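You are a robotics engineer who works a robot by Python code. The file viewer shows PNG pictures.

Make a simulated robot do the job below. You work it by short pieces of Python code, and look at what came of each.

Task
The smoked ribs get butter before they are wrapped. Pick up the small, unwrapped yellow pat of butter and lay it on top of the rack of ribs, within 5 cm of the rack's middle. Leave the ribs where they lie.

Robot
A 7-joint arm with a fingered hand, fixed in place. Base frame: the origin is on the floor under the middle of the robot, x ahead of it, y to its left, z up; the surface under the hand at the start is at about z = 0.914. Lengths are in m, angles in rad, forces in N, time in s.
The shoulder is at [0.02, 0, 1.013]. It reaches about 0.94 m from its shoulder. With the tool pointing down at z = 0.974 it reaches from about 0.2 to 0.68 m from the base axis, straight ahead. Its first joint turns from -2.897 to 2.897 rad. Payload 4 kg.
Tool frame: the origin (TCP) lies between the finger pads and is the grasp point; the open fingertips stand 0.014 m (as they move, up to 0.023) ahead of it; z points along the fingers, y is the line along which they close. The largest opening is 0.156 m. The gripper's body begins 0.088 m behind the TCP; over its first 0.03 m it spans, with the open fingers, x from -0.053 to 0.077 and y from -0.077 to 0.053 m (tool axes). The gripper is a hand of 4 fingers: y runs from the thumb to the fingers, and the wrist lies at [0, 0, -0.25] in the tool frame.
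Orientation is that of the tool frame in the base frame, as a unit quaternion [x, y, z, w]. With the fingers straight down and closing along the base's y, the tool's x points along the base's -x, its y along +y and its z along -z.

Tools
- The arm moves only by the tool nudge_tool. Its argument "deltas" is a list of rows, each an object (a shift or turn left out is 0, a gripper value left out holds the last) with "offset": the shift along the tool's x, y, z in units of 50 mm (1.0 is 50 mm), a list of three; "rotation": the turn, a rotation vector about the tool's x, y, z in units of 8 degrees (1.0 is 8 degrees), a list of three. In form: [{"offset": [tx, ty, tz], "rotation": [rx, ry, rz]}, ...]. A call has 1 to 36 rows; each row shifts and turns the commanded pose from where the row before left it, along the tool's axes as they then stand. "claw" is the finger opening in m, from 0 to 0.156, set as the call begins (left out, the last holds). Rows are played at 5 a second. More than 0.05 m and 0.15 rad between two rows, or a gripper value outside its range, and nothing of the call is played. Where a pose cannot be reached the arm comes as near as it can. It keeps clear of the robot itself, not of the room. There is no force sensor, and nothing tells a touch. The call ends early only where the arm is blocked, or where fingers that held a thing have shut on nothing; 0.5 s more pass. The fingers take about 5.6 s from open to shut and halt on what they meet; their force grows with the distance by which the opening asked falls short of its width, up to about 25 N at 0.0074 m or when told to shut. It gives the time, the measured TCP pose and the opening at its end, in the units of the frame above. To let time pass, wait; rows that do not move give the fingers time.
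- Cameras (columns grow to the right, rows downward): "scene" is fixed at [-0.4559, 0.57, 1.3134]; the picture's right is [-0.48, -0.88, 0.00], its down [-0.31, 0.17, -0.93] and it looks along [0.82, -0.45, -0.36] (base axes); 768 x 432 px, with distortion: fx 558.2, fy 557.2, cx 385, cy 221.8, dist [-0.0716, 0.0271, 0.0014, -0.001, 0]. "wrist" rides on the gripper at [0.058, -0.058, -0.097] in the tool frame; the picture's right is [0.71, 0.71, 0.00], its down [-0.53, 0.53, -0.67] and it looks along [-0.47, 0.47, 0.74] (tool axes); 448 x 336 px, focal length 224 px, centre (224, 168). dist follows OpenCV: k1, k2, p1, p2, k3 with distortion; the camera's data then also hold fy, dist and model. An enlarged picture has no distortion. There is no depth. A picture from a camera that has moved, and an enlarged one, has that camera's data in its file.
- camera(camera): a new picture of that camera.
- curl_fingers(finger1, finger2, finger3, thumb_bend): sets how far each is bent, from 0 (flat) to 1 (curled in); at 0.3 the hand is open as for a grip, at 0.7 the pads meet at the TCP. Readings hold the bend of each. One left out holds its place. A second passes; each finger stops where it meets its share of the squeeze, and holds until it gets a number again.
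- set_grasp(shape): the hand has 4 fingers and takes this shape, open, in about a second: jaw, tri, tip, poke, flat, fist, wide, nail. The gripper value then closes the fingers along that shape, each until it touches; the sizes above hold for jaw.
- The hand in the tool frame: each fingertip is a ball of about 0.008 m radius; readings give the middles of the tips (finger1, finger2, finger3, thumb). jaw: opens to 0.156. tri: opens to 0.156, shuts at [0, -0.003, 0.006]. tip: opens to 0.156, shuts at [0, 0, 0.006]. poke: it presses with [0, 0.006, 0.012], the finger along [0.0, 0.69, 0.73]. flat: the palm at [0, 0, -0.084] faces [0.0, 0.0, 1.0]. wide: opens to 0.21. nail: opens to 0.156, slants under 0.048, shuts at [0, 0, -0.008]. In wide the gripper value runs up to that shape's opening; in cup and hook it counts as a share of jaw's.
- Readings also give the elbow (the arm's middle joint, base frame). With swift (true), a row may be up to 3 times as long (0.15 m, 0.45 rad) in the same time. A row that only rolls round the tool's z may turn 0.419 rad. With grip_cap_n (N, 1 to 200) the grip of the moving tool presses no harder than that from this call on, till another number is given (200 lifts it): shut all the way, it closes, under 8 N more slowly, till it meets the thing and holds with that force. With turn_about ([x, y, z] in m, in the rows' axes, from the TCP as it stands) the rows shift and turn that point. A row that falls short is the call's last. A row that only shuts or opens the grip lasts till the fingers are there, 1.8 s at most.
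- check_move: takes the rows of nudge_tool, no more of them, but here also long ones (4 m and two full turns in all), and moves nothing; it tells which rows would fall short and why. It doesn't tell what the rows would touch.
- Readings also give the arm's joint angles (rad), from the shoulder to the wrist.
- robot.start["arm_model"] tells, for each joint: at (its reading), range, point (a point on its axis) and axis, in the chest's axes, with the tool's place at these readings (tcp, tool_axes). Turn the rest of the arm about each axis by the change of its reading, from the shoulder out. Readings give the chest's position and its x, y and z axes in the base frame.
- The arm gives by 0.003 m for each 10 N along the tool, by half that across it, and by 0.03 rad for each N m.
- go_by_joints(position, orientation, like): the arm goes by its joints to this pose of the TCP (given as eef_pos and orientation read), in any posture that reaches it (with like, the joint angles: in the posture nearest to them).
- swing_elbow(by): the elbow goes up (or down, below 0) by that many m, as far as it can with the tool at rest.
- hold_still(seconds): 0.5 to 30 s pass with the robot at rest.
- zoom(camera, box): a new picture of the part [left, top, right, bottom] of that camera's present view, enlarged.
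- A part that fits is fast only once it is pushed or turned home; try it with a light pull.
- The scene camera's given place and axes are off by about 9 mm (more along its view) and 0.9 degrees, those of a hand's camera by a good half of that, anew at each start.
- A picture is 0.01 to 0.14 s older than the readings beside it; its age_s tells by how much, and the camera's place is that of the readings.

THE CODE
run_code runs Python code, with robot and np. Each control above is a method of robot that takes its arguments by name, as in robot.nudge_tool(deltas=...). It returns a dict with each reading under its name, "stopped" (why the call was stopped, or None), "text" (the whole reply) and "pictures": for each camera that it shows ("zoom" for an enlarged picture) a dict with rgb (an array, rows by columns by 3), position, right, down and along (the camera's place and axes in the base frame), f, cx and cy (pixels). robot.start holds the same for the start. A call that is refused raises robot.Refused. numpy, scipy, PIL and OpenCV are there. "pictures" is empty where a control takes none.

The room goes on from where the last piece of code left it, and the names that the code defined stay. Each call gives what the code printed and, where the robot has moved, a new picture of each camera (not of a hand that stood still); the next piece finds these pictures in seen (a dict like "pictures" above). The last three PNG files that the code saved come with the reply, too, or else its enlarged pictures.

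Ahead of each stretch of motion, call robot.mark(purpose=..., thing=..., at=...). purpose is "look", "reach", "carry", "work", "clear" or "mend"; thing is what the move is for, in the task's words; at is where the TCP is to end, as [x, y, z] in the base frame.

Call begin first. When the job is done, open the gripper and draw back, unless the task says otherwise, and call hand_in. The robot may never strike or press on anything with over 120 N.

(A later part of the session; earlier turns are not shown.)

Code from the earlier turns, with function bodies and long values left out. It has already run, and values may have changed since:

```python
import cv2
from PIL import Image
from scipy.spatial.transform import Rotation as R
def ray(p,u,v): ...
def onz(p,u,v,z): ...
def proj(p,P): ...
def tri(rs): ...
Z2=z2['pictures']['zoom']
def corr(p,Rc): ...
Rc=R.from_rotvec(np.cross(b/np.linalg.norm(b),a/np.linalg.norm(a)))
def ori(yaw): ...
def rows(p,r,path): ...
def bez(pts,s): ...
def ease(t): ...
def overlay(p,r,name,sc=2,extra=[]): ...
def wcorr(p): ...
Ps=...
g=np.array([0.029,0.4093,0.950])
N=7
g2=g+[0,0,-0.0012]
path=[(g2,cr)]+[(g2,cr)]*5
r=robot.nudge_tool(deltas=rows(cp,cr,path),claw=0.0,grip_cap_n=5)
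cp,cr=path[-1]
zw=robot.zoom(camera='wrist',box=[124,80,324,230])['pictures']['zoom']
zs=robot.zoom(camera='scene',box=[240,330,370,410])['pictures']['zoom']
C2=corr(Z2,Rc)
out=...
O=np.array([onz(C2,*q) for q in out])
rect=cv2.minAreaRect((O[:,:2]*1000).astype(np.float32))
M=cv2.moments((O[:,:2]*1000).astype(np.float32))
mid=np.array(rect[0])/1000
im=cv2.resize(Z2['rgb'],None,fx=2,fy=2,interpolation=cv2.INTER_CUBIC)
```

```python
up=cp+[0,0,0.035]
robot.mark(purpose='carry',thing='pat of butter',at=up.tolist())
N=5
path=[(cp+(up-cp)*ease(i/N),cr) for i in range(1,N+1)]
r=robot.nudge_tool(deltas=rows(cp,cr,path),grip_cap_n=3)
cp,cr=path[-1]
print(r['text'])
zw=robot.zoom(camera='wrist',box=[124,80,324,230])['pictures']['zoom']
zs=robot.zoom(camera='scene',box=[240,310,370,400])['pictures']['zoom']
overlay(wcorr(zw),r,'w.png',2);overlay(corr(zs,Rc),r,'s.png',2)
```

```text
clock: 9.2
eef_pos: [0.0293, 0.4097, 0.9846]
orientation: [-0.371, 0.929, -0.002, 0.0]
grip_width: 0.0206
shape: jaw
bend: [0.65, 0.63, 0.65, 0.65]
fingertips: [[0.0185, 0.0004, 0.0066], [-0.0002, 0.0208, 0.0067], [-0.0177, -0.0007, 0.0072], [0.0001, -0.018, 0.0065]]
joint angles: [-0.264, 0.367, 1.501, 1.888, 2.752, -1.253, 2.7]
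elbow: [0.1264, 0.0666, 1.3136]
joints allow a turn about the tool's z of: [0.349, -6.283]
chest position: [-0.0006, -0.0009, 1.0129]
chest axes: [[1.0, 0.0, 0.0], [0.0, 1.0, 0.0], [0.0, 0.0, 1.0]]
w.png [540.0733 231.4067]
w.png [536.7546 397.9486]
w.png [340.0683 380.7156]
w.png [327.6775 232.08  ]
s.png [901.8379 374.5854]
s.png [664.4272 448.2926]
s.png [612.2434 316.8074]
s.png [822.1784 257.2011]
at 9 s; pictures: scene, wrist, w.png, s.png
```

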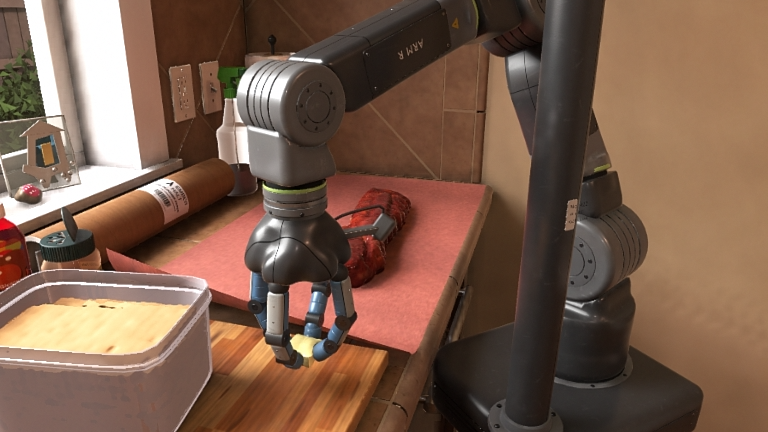

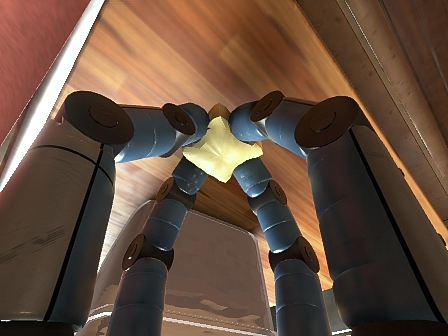

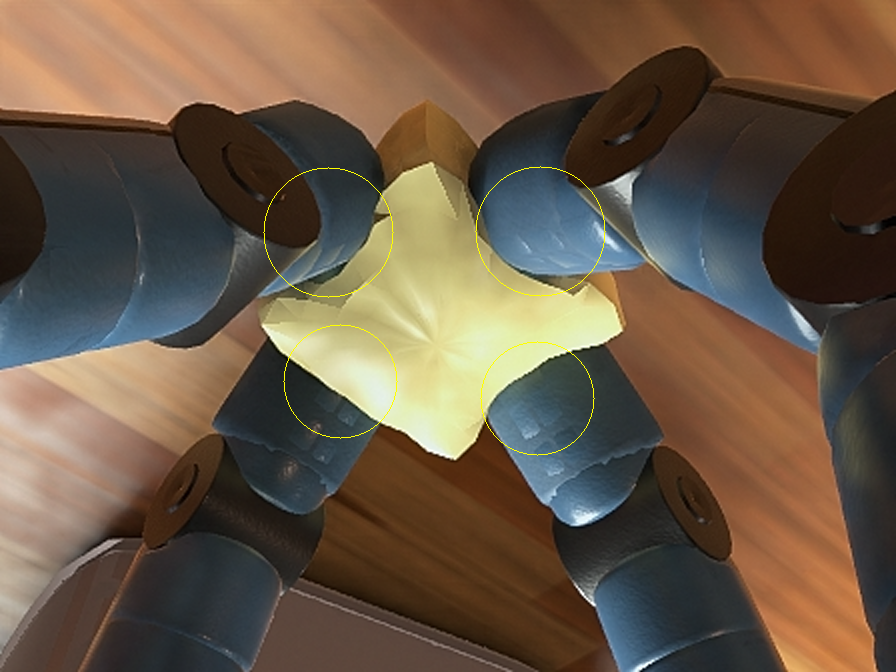

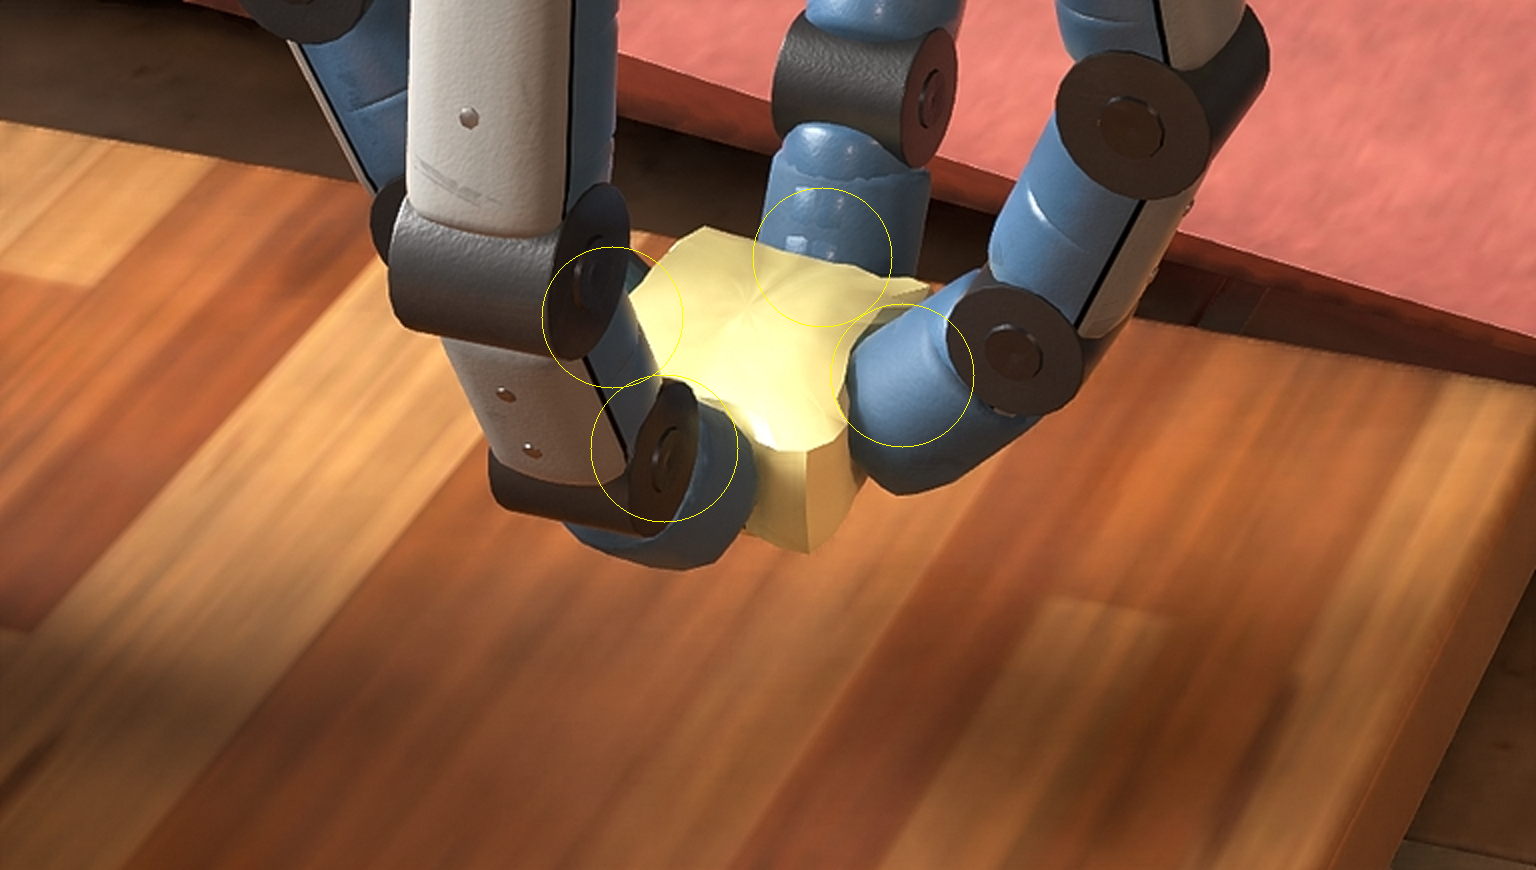

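```python
ov=np.array([0.410,0.137,1.035])
N=18
path=[(bez([cp,cp+[0.03,-0.03,0.09],ov+[-0.06,0.06,0.06],ov],0.25*(i/N)+0.75*ease(i/N)),ori(43.3+(5-43.3)*ease(i/N))) for i in range(1,N+1)]
rw=rows(cp,cr,path)
c=robot.check_move(deltas=rw)['text'];print(c, max(np.linalg.norm(x['offset']) for x in rw))
if 'every row is in reach' in c:
    robot.mark(purpose='carry',thing='pat of butter',at=ov.tolist())
    r=robot.nudge_tool(deltas=rw,claw=0.019,grip_cap_n=1.5)
    cp,cr=path[-1]
    print(r['text'])
    r2=r
    W2=robot.camera(camera='wrist')['pictures']['wrist']
    zw2=robot.zoom(camera='wrist',box=[112,0,336,168])['pictures']['zoom']
    zs2=robot.zoom(camera='scene',box=[300,140,450,260])['pictures']['zoom']
    overlay(wcorr(zw2),r,'w.png',3);overlay(corr(zs2,Rc),r,'s.png',2)
```

```text
every row is in reach
fingertips at the last pose, as now bent (base frame): [[0.392, 0.136, 1.029], [0.408, 0.158, 1.029], [0.428, 0.139, 1.028], [0.411, 0.12, 1.029]] 0.9305180956404822
clock: 13.3
eef_pos: [0.4106, 0.1381, 1.0351]
orientation: [-0.043, 0.999, 0.0, 0.0]
grip_width: 0.0199
shape: jaw
bend: [0.65, 0.63, 0.65, 0.65]
fingertips: [[0.0178, -0.0003, 0.0069], [0.0015, 0.0209, 0.0069], [-0.0177, -0.0007, 0.0072], [0.0, -0.0179, 0.0076]]
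joint angles: [0.885, 0.812, 1.822, 1.773, 2.363, -1.609, 2.489]
elbow: [0.1943, -0.1543, 1.2445]
joints allow a turn about the tool's z of: [0.873, -5.76]
chest position: [-0.0006, -0.0009, 1.0129]
chest axes: [[1.0, 0.0, 0.0], [0.0, 1.0, 0.0], [0.0, 0.0, 1.0]]
w.png [777.1402 807.8942]
w.png [ 796.8538 1021.4909]
w.png [ 520.458  1007.2478]
w.png [504.625  804.6987]
s.png [767.254  280.8963]
s.png [659.2254 278.6816]
s.png [693.9302 248.1238]
s.png [788.8637 255.5147]
at 13 s; pictures: scene, wrist, w.png, s.png
```

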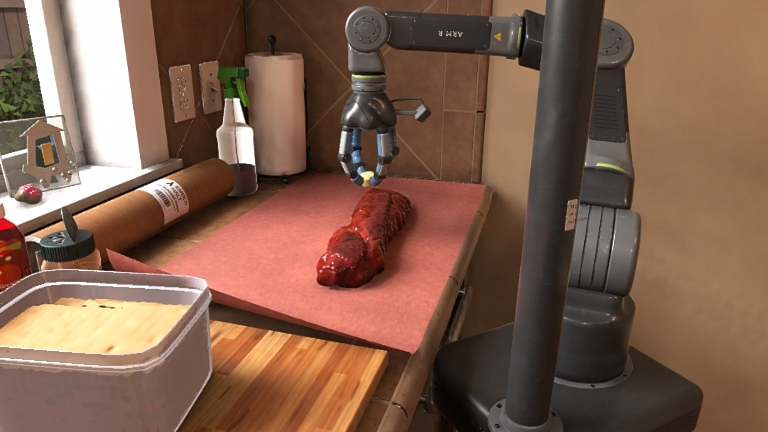

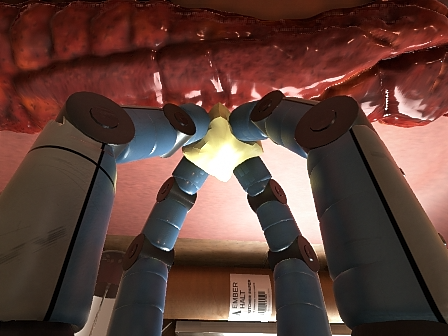

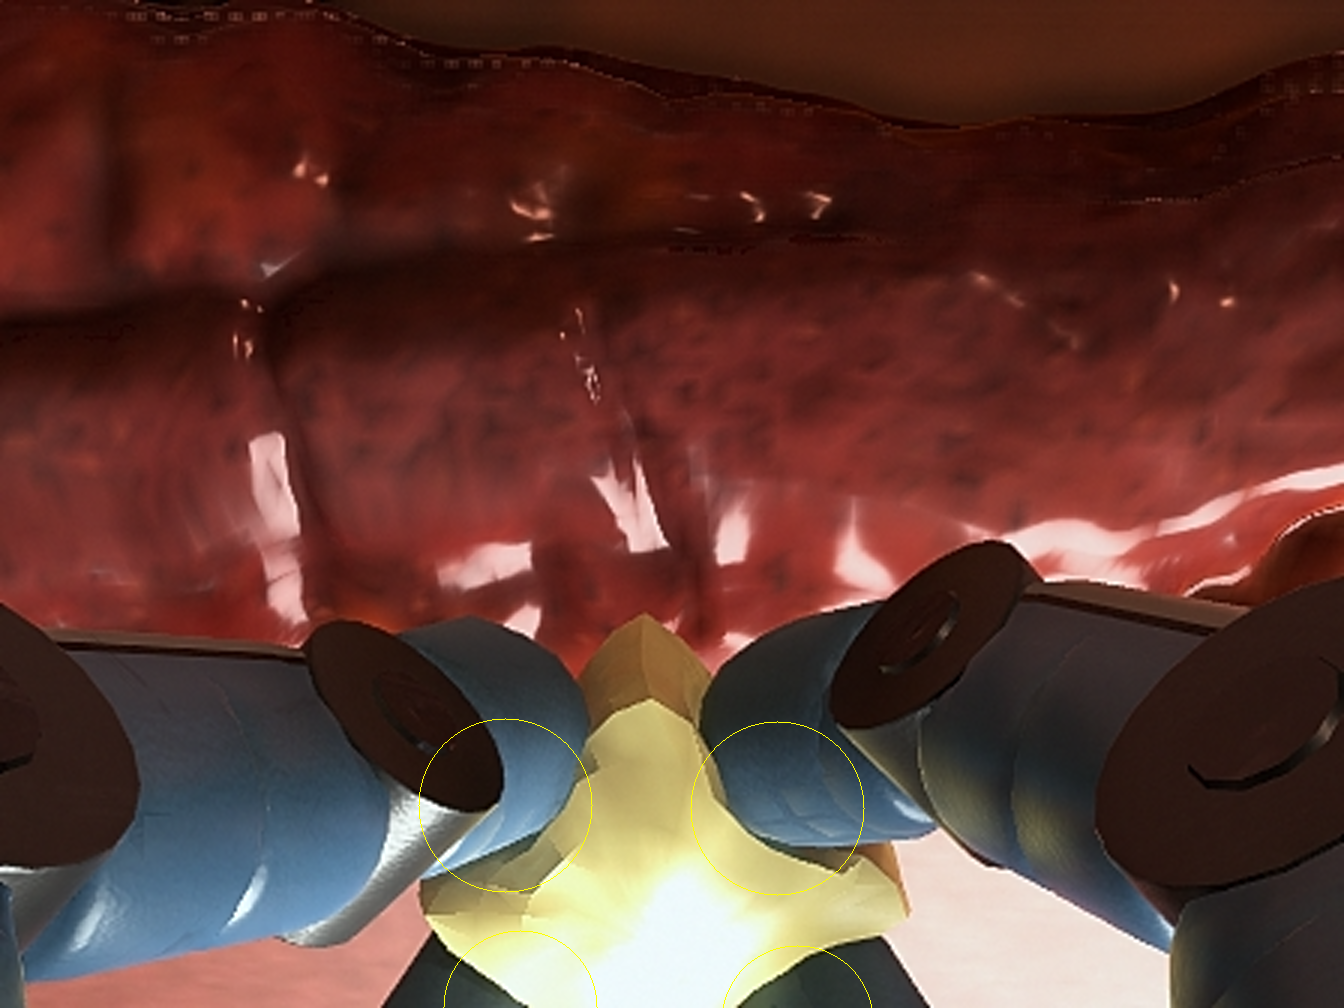

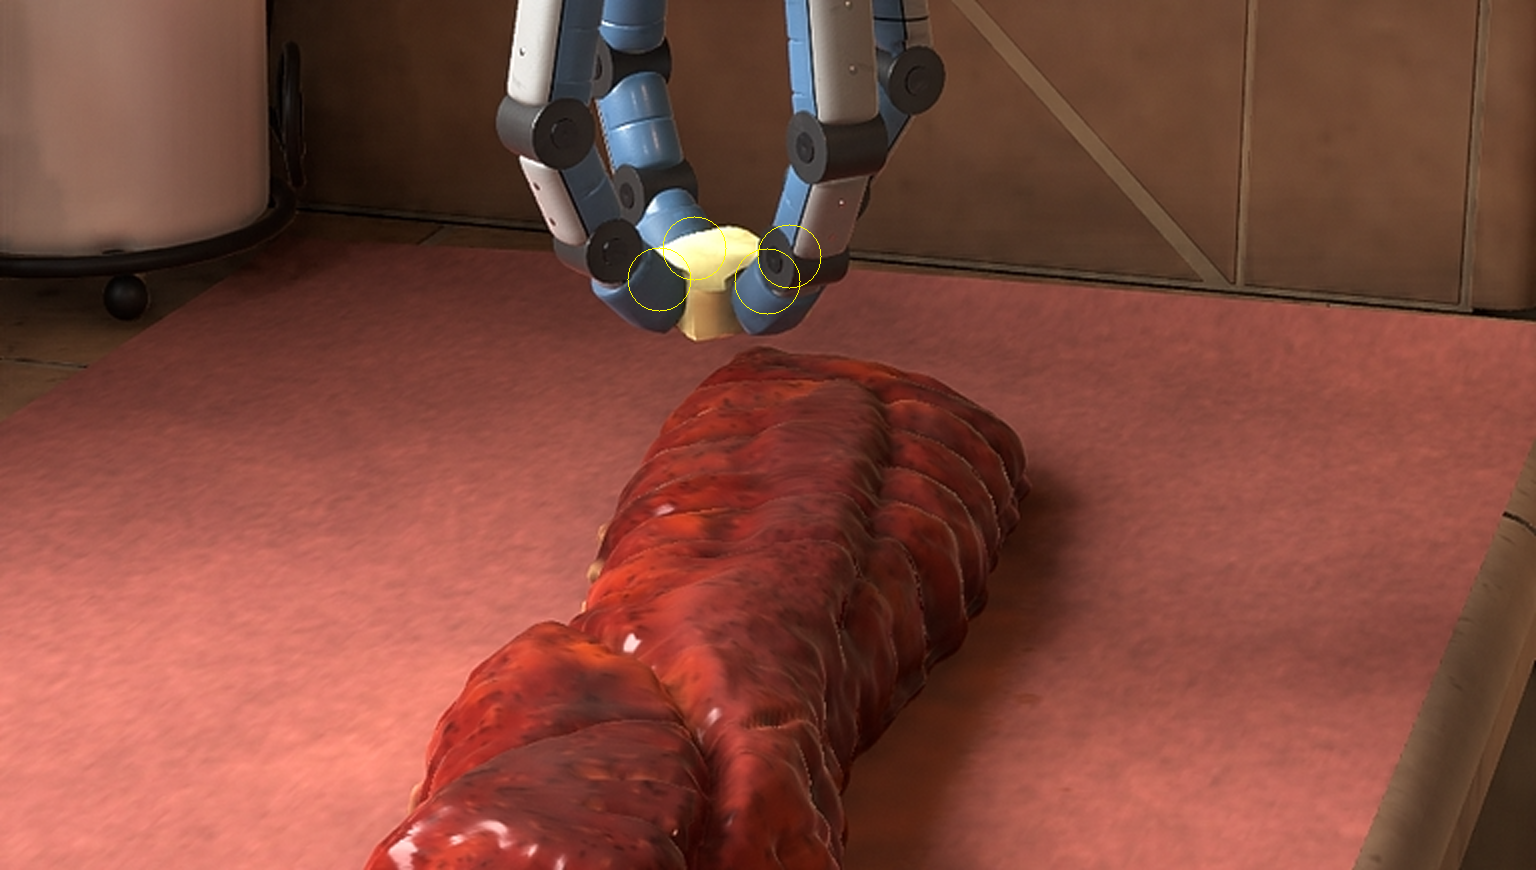

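```python
zs3=robot.zoom(camera='scene',box=[335,195,415,250])['pictures']['zoom']
ax=np.array([np.cos(np.radians(-40)),np.sin(np.radians(-40)),0]);ay=np.array([-ax[1],ax[0],0])
cen=np.array([0.41,0.137,0])
def projv(p,P):
    q=P-p['position'];a=q@p['along']
    return (p['cx']+p['f']*(q@p['right'])/a).astype(np.float32),(p['cy']+p['f']*(q@p['down'])/a).astype(np.float32)
def ortho(p,z,L=0.12,Wd=0.06,res=0.0002):
    a,b=np.meshgrid(np.arange(-L,L,res),np.arange(Wd,-Wd,-res))
    P=cen+a[...,None]*ax+b[...,None]*ay+np.array([0,0,z])
    u,v=projv(p,P);return cv2.remap(p['rgb'],u-0.5,v-0.5,cv2.INTER_CUBIC)
gam=lambda im:(255*(im/255.)**0.65).astype(np.uint8)
Image.fromarray(gam(np.vstack([ortho(wcorr(zw2),.95),ortho(corr(zs3,Rc),.95)]))).save('o.png')
Image.fromarray(gam(cv2.resize(zs3['rgb'],None,fx=2,fy=2,interpolation=cv2.INTER_CUBIC))).save('s.png')
Image.fromarray(gam(cv2.resize(W2['rgb'][:170],None,fx=3.5,fy=3.5,interpolation=cv2.INTER_CUBIC))).save('w.png')
```

```text
at 13 s; pictures: o.png, s.png, w.png
```

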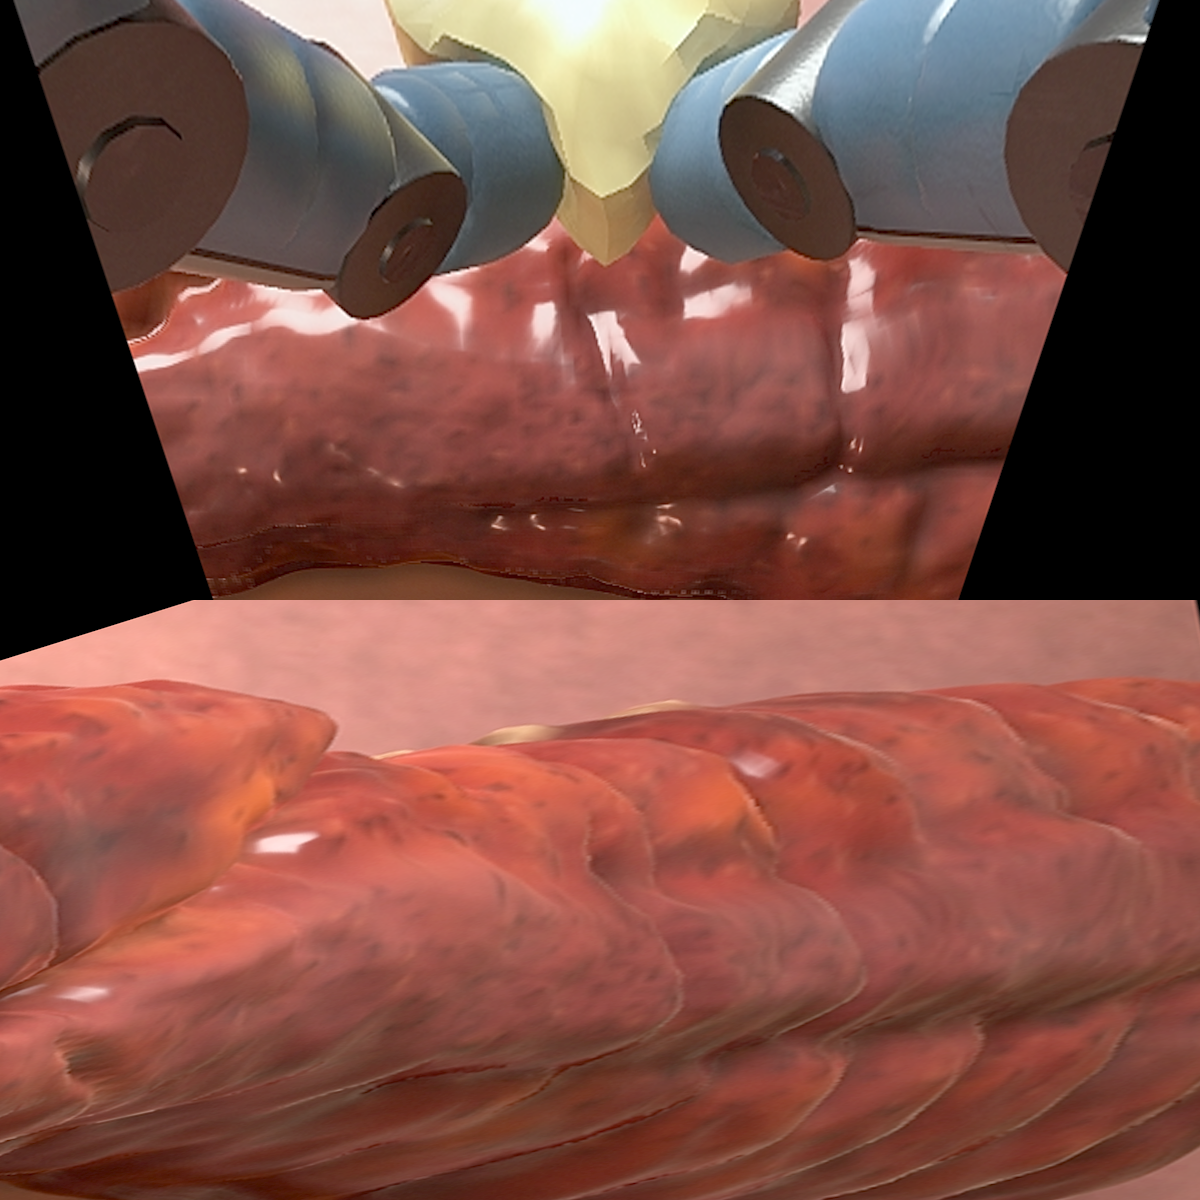

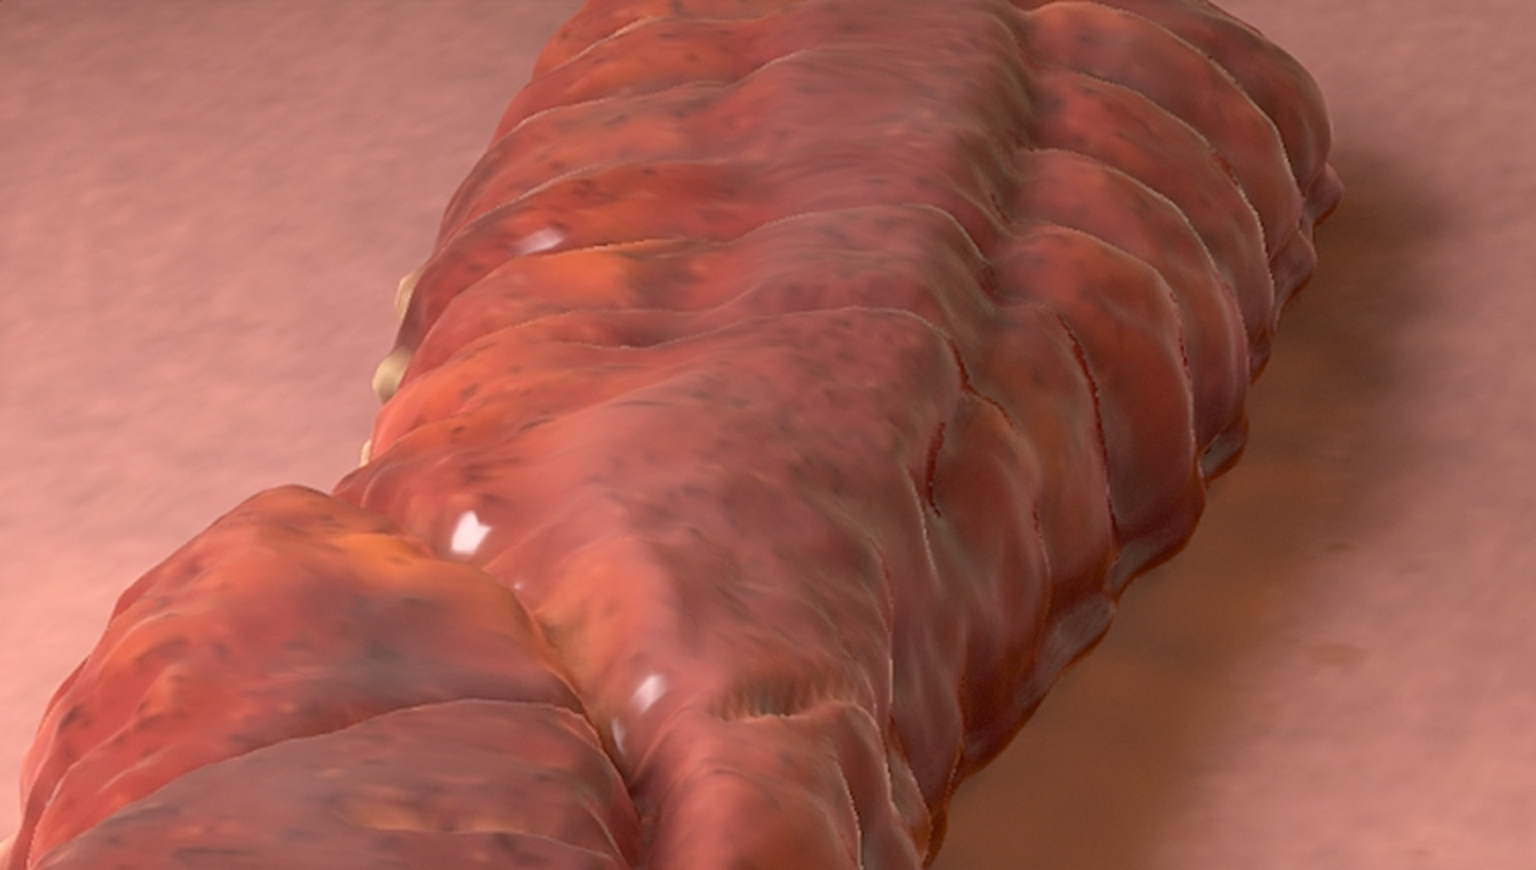

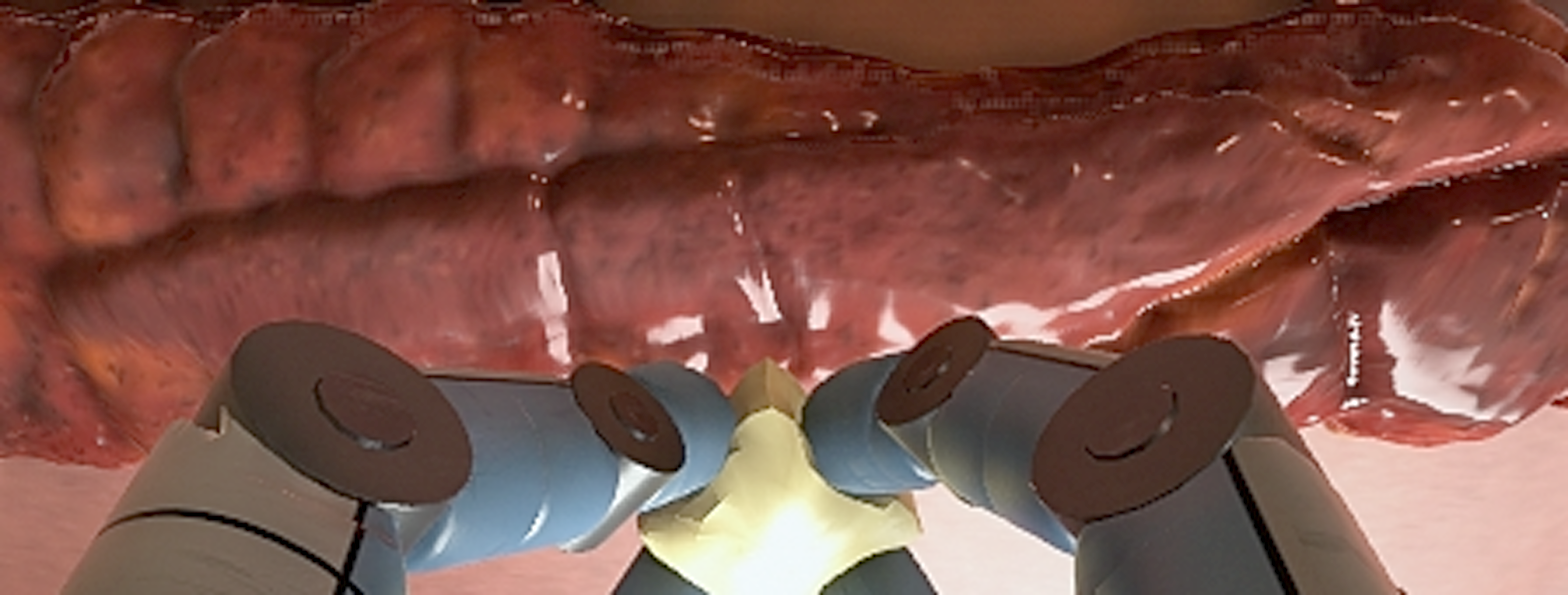

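```python
from scipy.ndimage import gaussian_filter as gf
def hp(im):
    g_=np.log(im[...,0].astype(float)+10);return gf(g_,(1.5,3))-gf(g_,(8,10))
zsw=np.arange(.938,.968,.0005)
sites=[(-0.03,-0.022),(-0.012,-0.022),(-0.02,-0.012),(0.025,-0.018),(0.035,-0.018),(-0.06,-0.02)]
res={s:[] for s in sites}
for z in zsw:
    A=hp(ortho(wcorr(zw2),z));B=hp(ortho(corr(zs3,Rc),z))
    for s in sites:
        u=int(600+s[0]/.0002);v=int(300-s[1]/.0002)
        m=cv2.matchTemplate(B[v-60:v+60,u-55:u+55].astype(np.float32),A[v-35:v+35,u-55:u+55].astype(np.float32),cv2.TM_CCOEFF_NORMED)
        res[s].append((m.max(),z,int(m.argmax())-25))
for s in sites:print(s,np.round(sorted(res[s])[::-1][:3],4).tolist())
im=gam(cv2.resize(zs3['rgb'],None,fx=2,fy=2,interpolation=cv2.INTER_CUBIC))
for c_ in[(0,0),(.0145,.017),(.0145,-.017),(-.0145,.017),(-.0145,-.017)]:
    P=np.array([.410,.137,.953])+cr.apply([*c_,0]);q=proj(corr(zs3,Rc),P)*2;cv2.circle(im,(int(q[0]),int(q[1])),4,(0,255,0),-1)
Image.fromarray(im).save('s.png')
```

```text
(-0.03, -0.022) [[0.3577, 0.945, -13.0], [0.3395, 0.9445, -11.0], [0.3196, 0.9455, -16.0]]
(-0.012, -0.022) [[0.2997, 0.945, -18.0], [0.2935, 0.9455, -18.0], [0.266, 0.9525, -22.0]]
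(-0.02, -0.012) [[0.3439, 0.945, -16.0], [0.297, 0.9455, -19.0], [0.2903, 0.9445, -12.0]]
(0.025, -0.018) [[0.4203, 0.966, -8.0], [0.3953, 0.96, -19.0], [0.3458, 0.9605, -20.0]]
(0.035, -0.018) [[0.2542, 0.9445, -1.0], [0.2484, 0.953, -25.0], [0.2402, 0.9645, -24.0]]
(-0.06, -0.02) [[0.3693, 0.9595, -25.0], [0.2844, 0.96, -25.0], [0.2742, 0.968, 6.0]]
at 13 s; pictures: s.png
```

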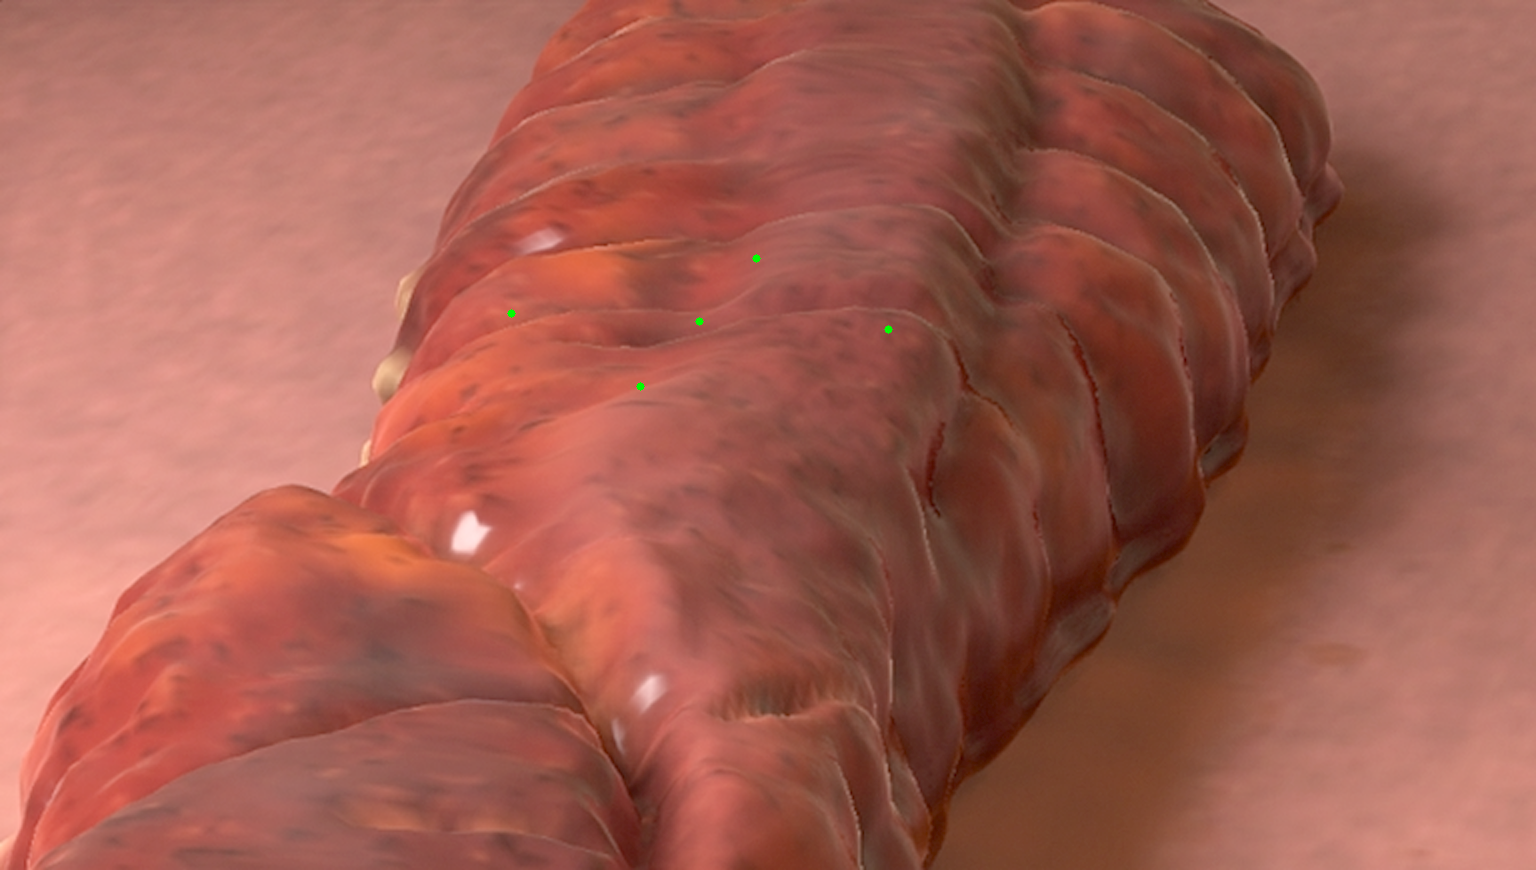

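```python
t=np.array([0.4095,0.1355,0.982])
robot.mark(purpose='carry',thing='pat of butter',at=t.tolist())
N=6
path=[(cp+(t-cp)*ease(i/N),cr) for i in range(1,N+1)]
r=robot.nudge_tool(deltas=rows(cp,cr,path))
cp,cr=path[-1];r3=r
print(r['text'])
zw3=robot.zoom(camera='wrist',box=[112,0,336,168])['pictures']['zoom']
zs4=robot.zoom(camera='scene',box=[335,185,415,240])['pictures']['zoom']
Image.fromarray(gam(cv2.resize(zs4['rgb'],None,fx=2,fy=2,interpolation=cv2.INTER_CUBIC))).save('s.png')
Image.fromarray(gam(np.vstack([ortho(wcorr(zw2),.95),ortho(wcorr(zw3),.95)]))).save('o.png')
def hp2(im):
    g_=np.log(im[...,0].astype(float)+10);return gf(g_,1.5)-gf(g_,7)
sites=[(-0.035,-0.022),(-0.012,-0.022),(-0.02,-0.028),(0.022,-0.022),(0.035,-0.022),(-0.05,-0.02)]
res={s:[] for s in sites}
for z in np.arange(.93,.968,.0005):
    A=hp2(ortho(wcorr(zw2),z));B=hp2(ortho(wcorr(zw3),z))
    for s in sites:
        u=int(600+s[0]/.0002);v=int(300-s[1]/.0002)
        m=cv2.matchTemplate(B[v-30:v+30,u-50:u+50].astype(np.float32),A[v-30:v+30,u-35:u+35].astype(np.float32),cv2.TM_CCOEFF_NORMED)
        res[s].append((m.max(),z,int(m.argmax())-15))
for s in sites:print(s,np.round(sorted(res[s])[::-1][:3],4).tolist())
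print(zw2['position'],zw3['position'],zw2['along'],zw3['along'])
```

```text
clock: 14.9
eef_pos: [0.4081, 0.1365, 0.9804]
orientation: [-0.043, 0.999, 0.0, 0.0]
grip_width: 0.0199
shape: jaw
bend: [0.65, 0.63, 0.65, 0.65]
fingertips: [[0.0178, -0.0003, 0.0069], [0.0015, 0.0209, 0.0069], [-0.0177, -0.0007, 0.0072], [0.0, -0.0179, 0.0076]]
joint angles: [0.892, 0.852, 1.759, 1.888, 2.307, -1.499, 2.524]
elbow: [0.1967, -0.1632, 1.2363]
joints allow a turn about the tool's z of: [0.873, -5.76]
chest position: [-0.0006, -0.0009, 1.0129]
chest axes: [[1.0, 0.0, 0.0], [0.0, 1.0, 0.0], [0.0, 0.0, 1.0]]
(-0.035, -0.022) [[0.2005, 0.936, 1.0], [0.1998, 0.9375, 3.0], [0.1991, 0.9355, 0.0]]
(-0.012, -0.022) [[0.2783, 0.966, 8.0], [0.2763, 0.9655, 8.0], [0.2758, 0.9665, 8.0]]
(-0.02, -0.028) [[0.1173, 0.9595, 2.0], [0.1166, 0.96, 3.0], [0.1156, 0.959, 1.0]]
(0.022, -0.022) [[0.2828, 0.943, -1.0], [0.28, 0.9425, -1.0], [0.2789, 0.9435, -2.0]]
(0.035, -0.022) [[0.2718, 0.963, 5.0], [0.2715, 0.9635, 5.0], [0.268, 0.9625, 6.0]]
(-0.05, -0.02) [[0.3439, 0.9305, 15.0], [0.3393, 0.93, 15.0], [0.3385, 0.931, 15.0]]
[0.3564 0.0746 1.1302] [0.3557 0.0739 1.0785] [ 0.4303  0.5111 -0.7441] [ 0.429   0.511  -0.7449]
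at 15 s; pictures: scene, wrist, s.png, o.png
```

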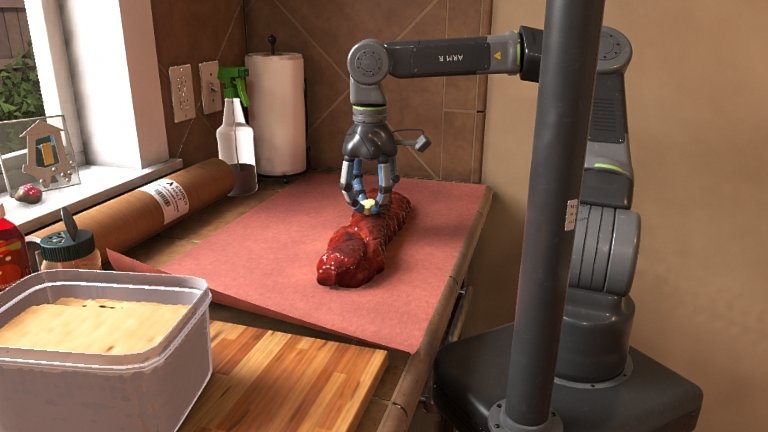

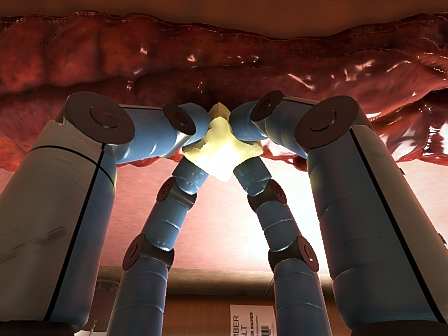

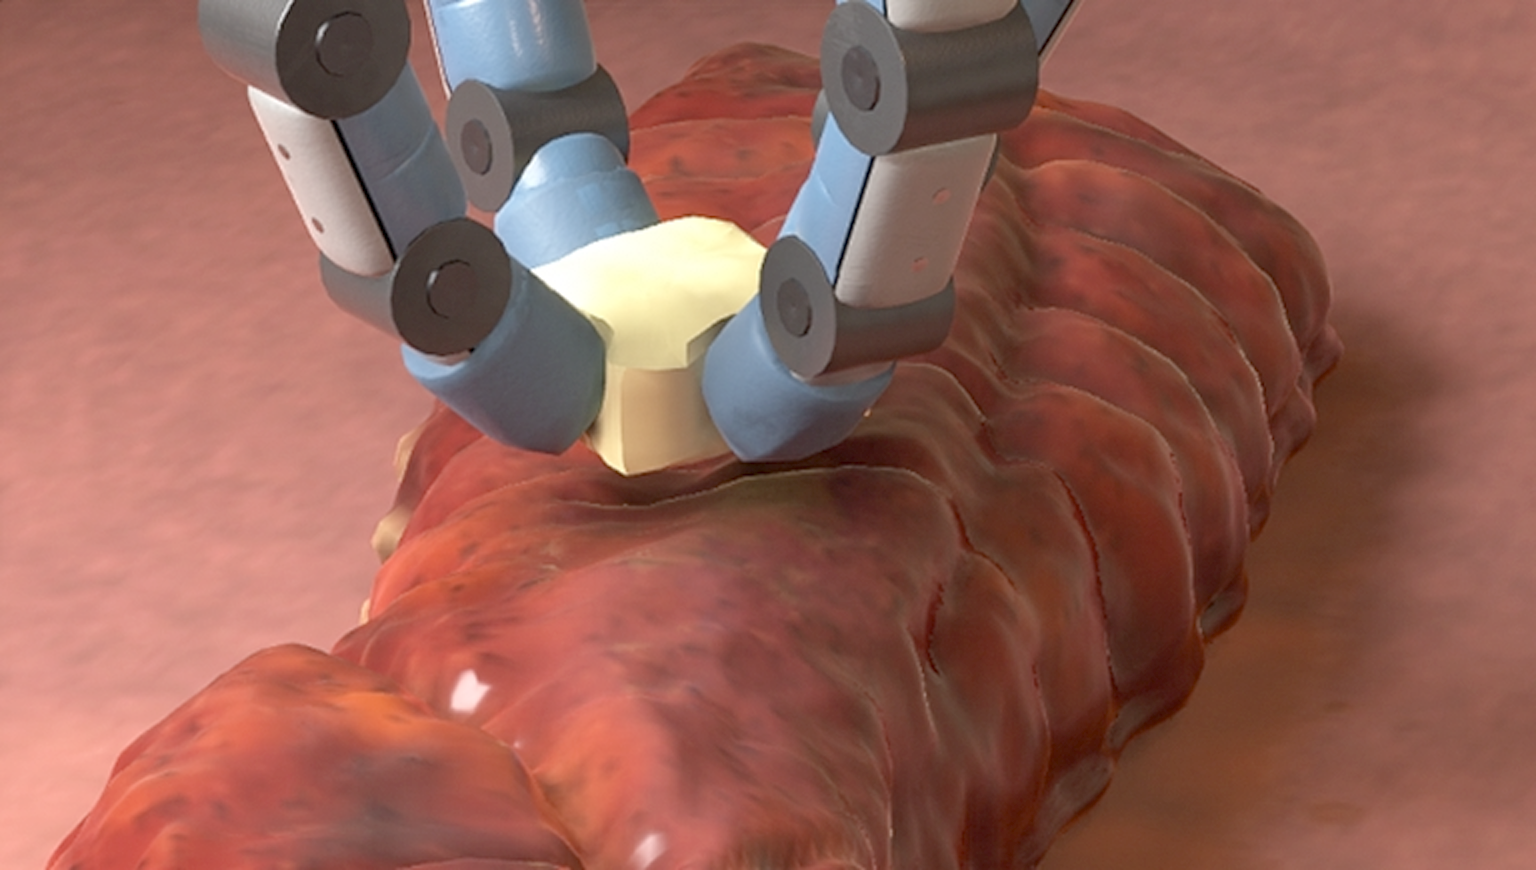

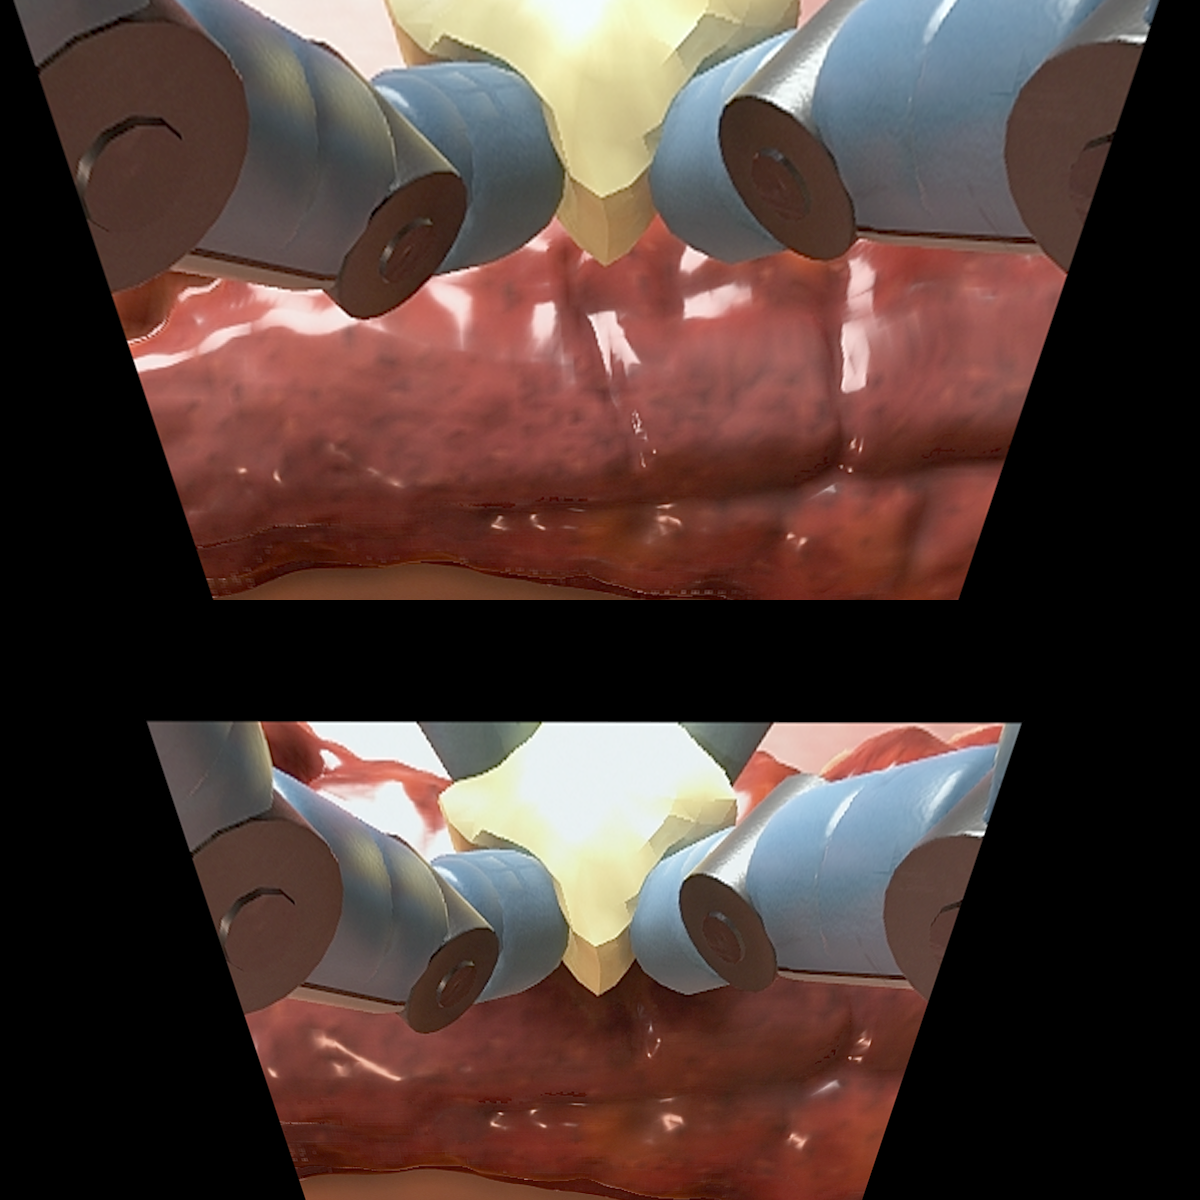

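```python
t=cp+np.array([0,0,-0.0098])
robot.mark(purpose='carry',thing='pat of butter',at=t.tolist())
N=4
path=[(cp+(t-cp)*ease(i/N),R.from_rotvec(ax*np.radians(-3.5)*ease(i/N))*cr) for i in range(1,N+1)]
r=robot.nudge_tool(deltas=rows(cp,cr,path))
cp,cr=path[-1]
print(r['text'])
zw4=robot.zoom(camera='wrist',box=[144,60,304,180])['pictures']['zoom']
zs5=robot.zoom(camera='scene',box=[335,185,415,240])['pictures']['zoom']
Image.fromarray(gam(cv2.resize(zs5['rgb'],None,fx=2,fy=2,interpolation=cv2.INTER_CUBIC))).save('s.png')
Image.fromarray(gam(cv2.resize(zw4['rgb'],None,fx=2,fy=2,interpolation=cv2.INTER_CUBIC))).save('w.png')
```

```text
clock: 15.9
eef_pos: [0.4086, 0.1377, 0.9747]
orientation: [-0.043, 0.999, -0.022, -0.019]
grip_width: 0.02
shape: jaw
bend: [0.65, 0.63, 0.65, 0.65]
fingertips: [[0.0183, -0.0005, 0.0056], [0.0015, 0.0209, 0.0069], [-0.0177, -0.0007, 0.0072], [0.0, -0.0179, 0.0076]]
joint angles: [0.833, 0.843, 1.702, 1.857, 2.311, -1.532, 2.522]
elbow: [0.2074, -0.1561, 1.2344]
joints allow a turn about the tool's z of: [0.873, -5.76]
chest position: [-0.0006, -0.0009, 1.0129]
chest axes: [[1.0, 0.0, 0.0], [0.0, 1.0, 0.0], [0.0, 0.0, 1.0]]
at 16 s; pictures: scene, wrist, s.png, w.png
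```

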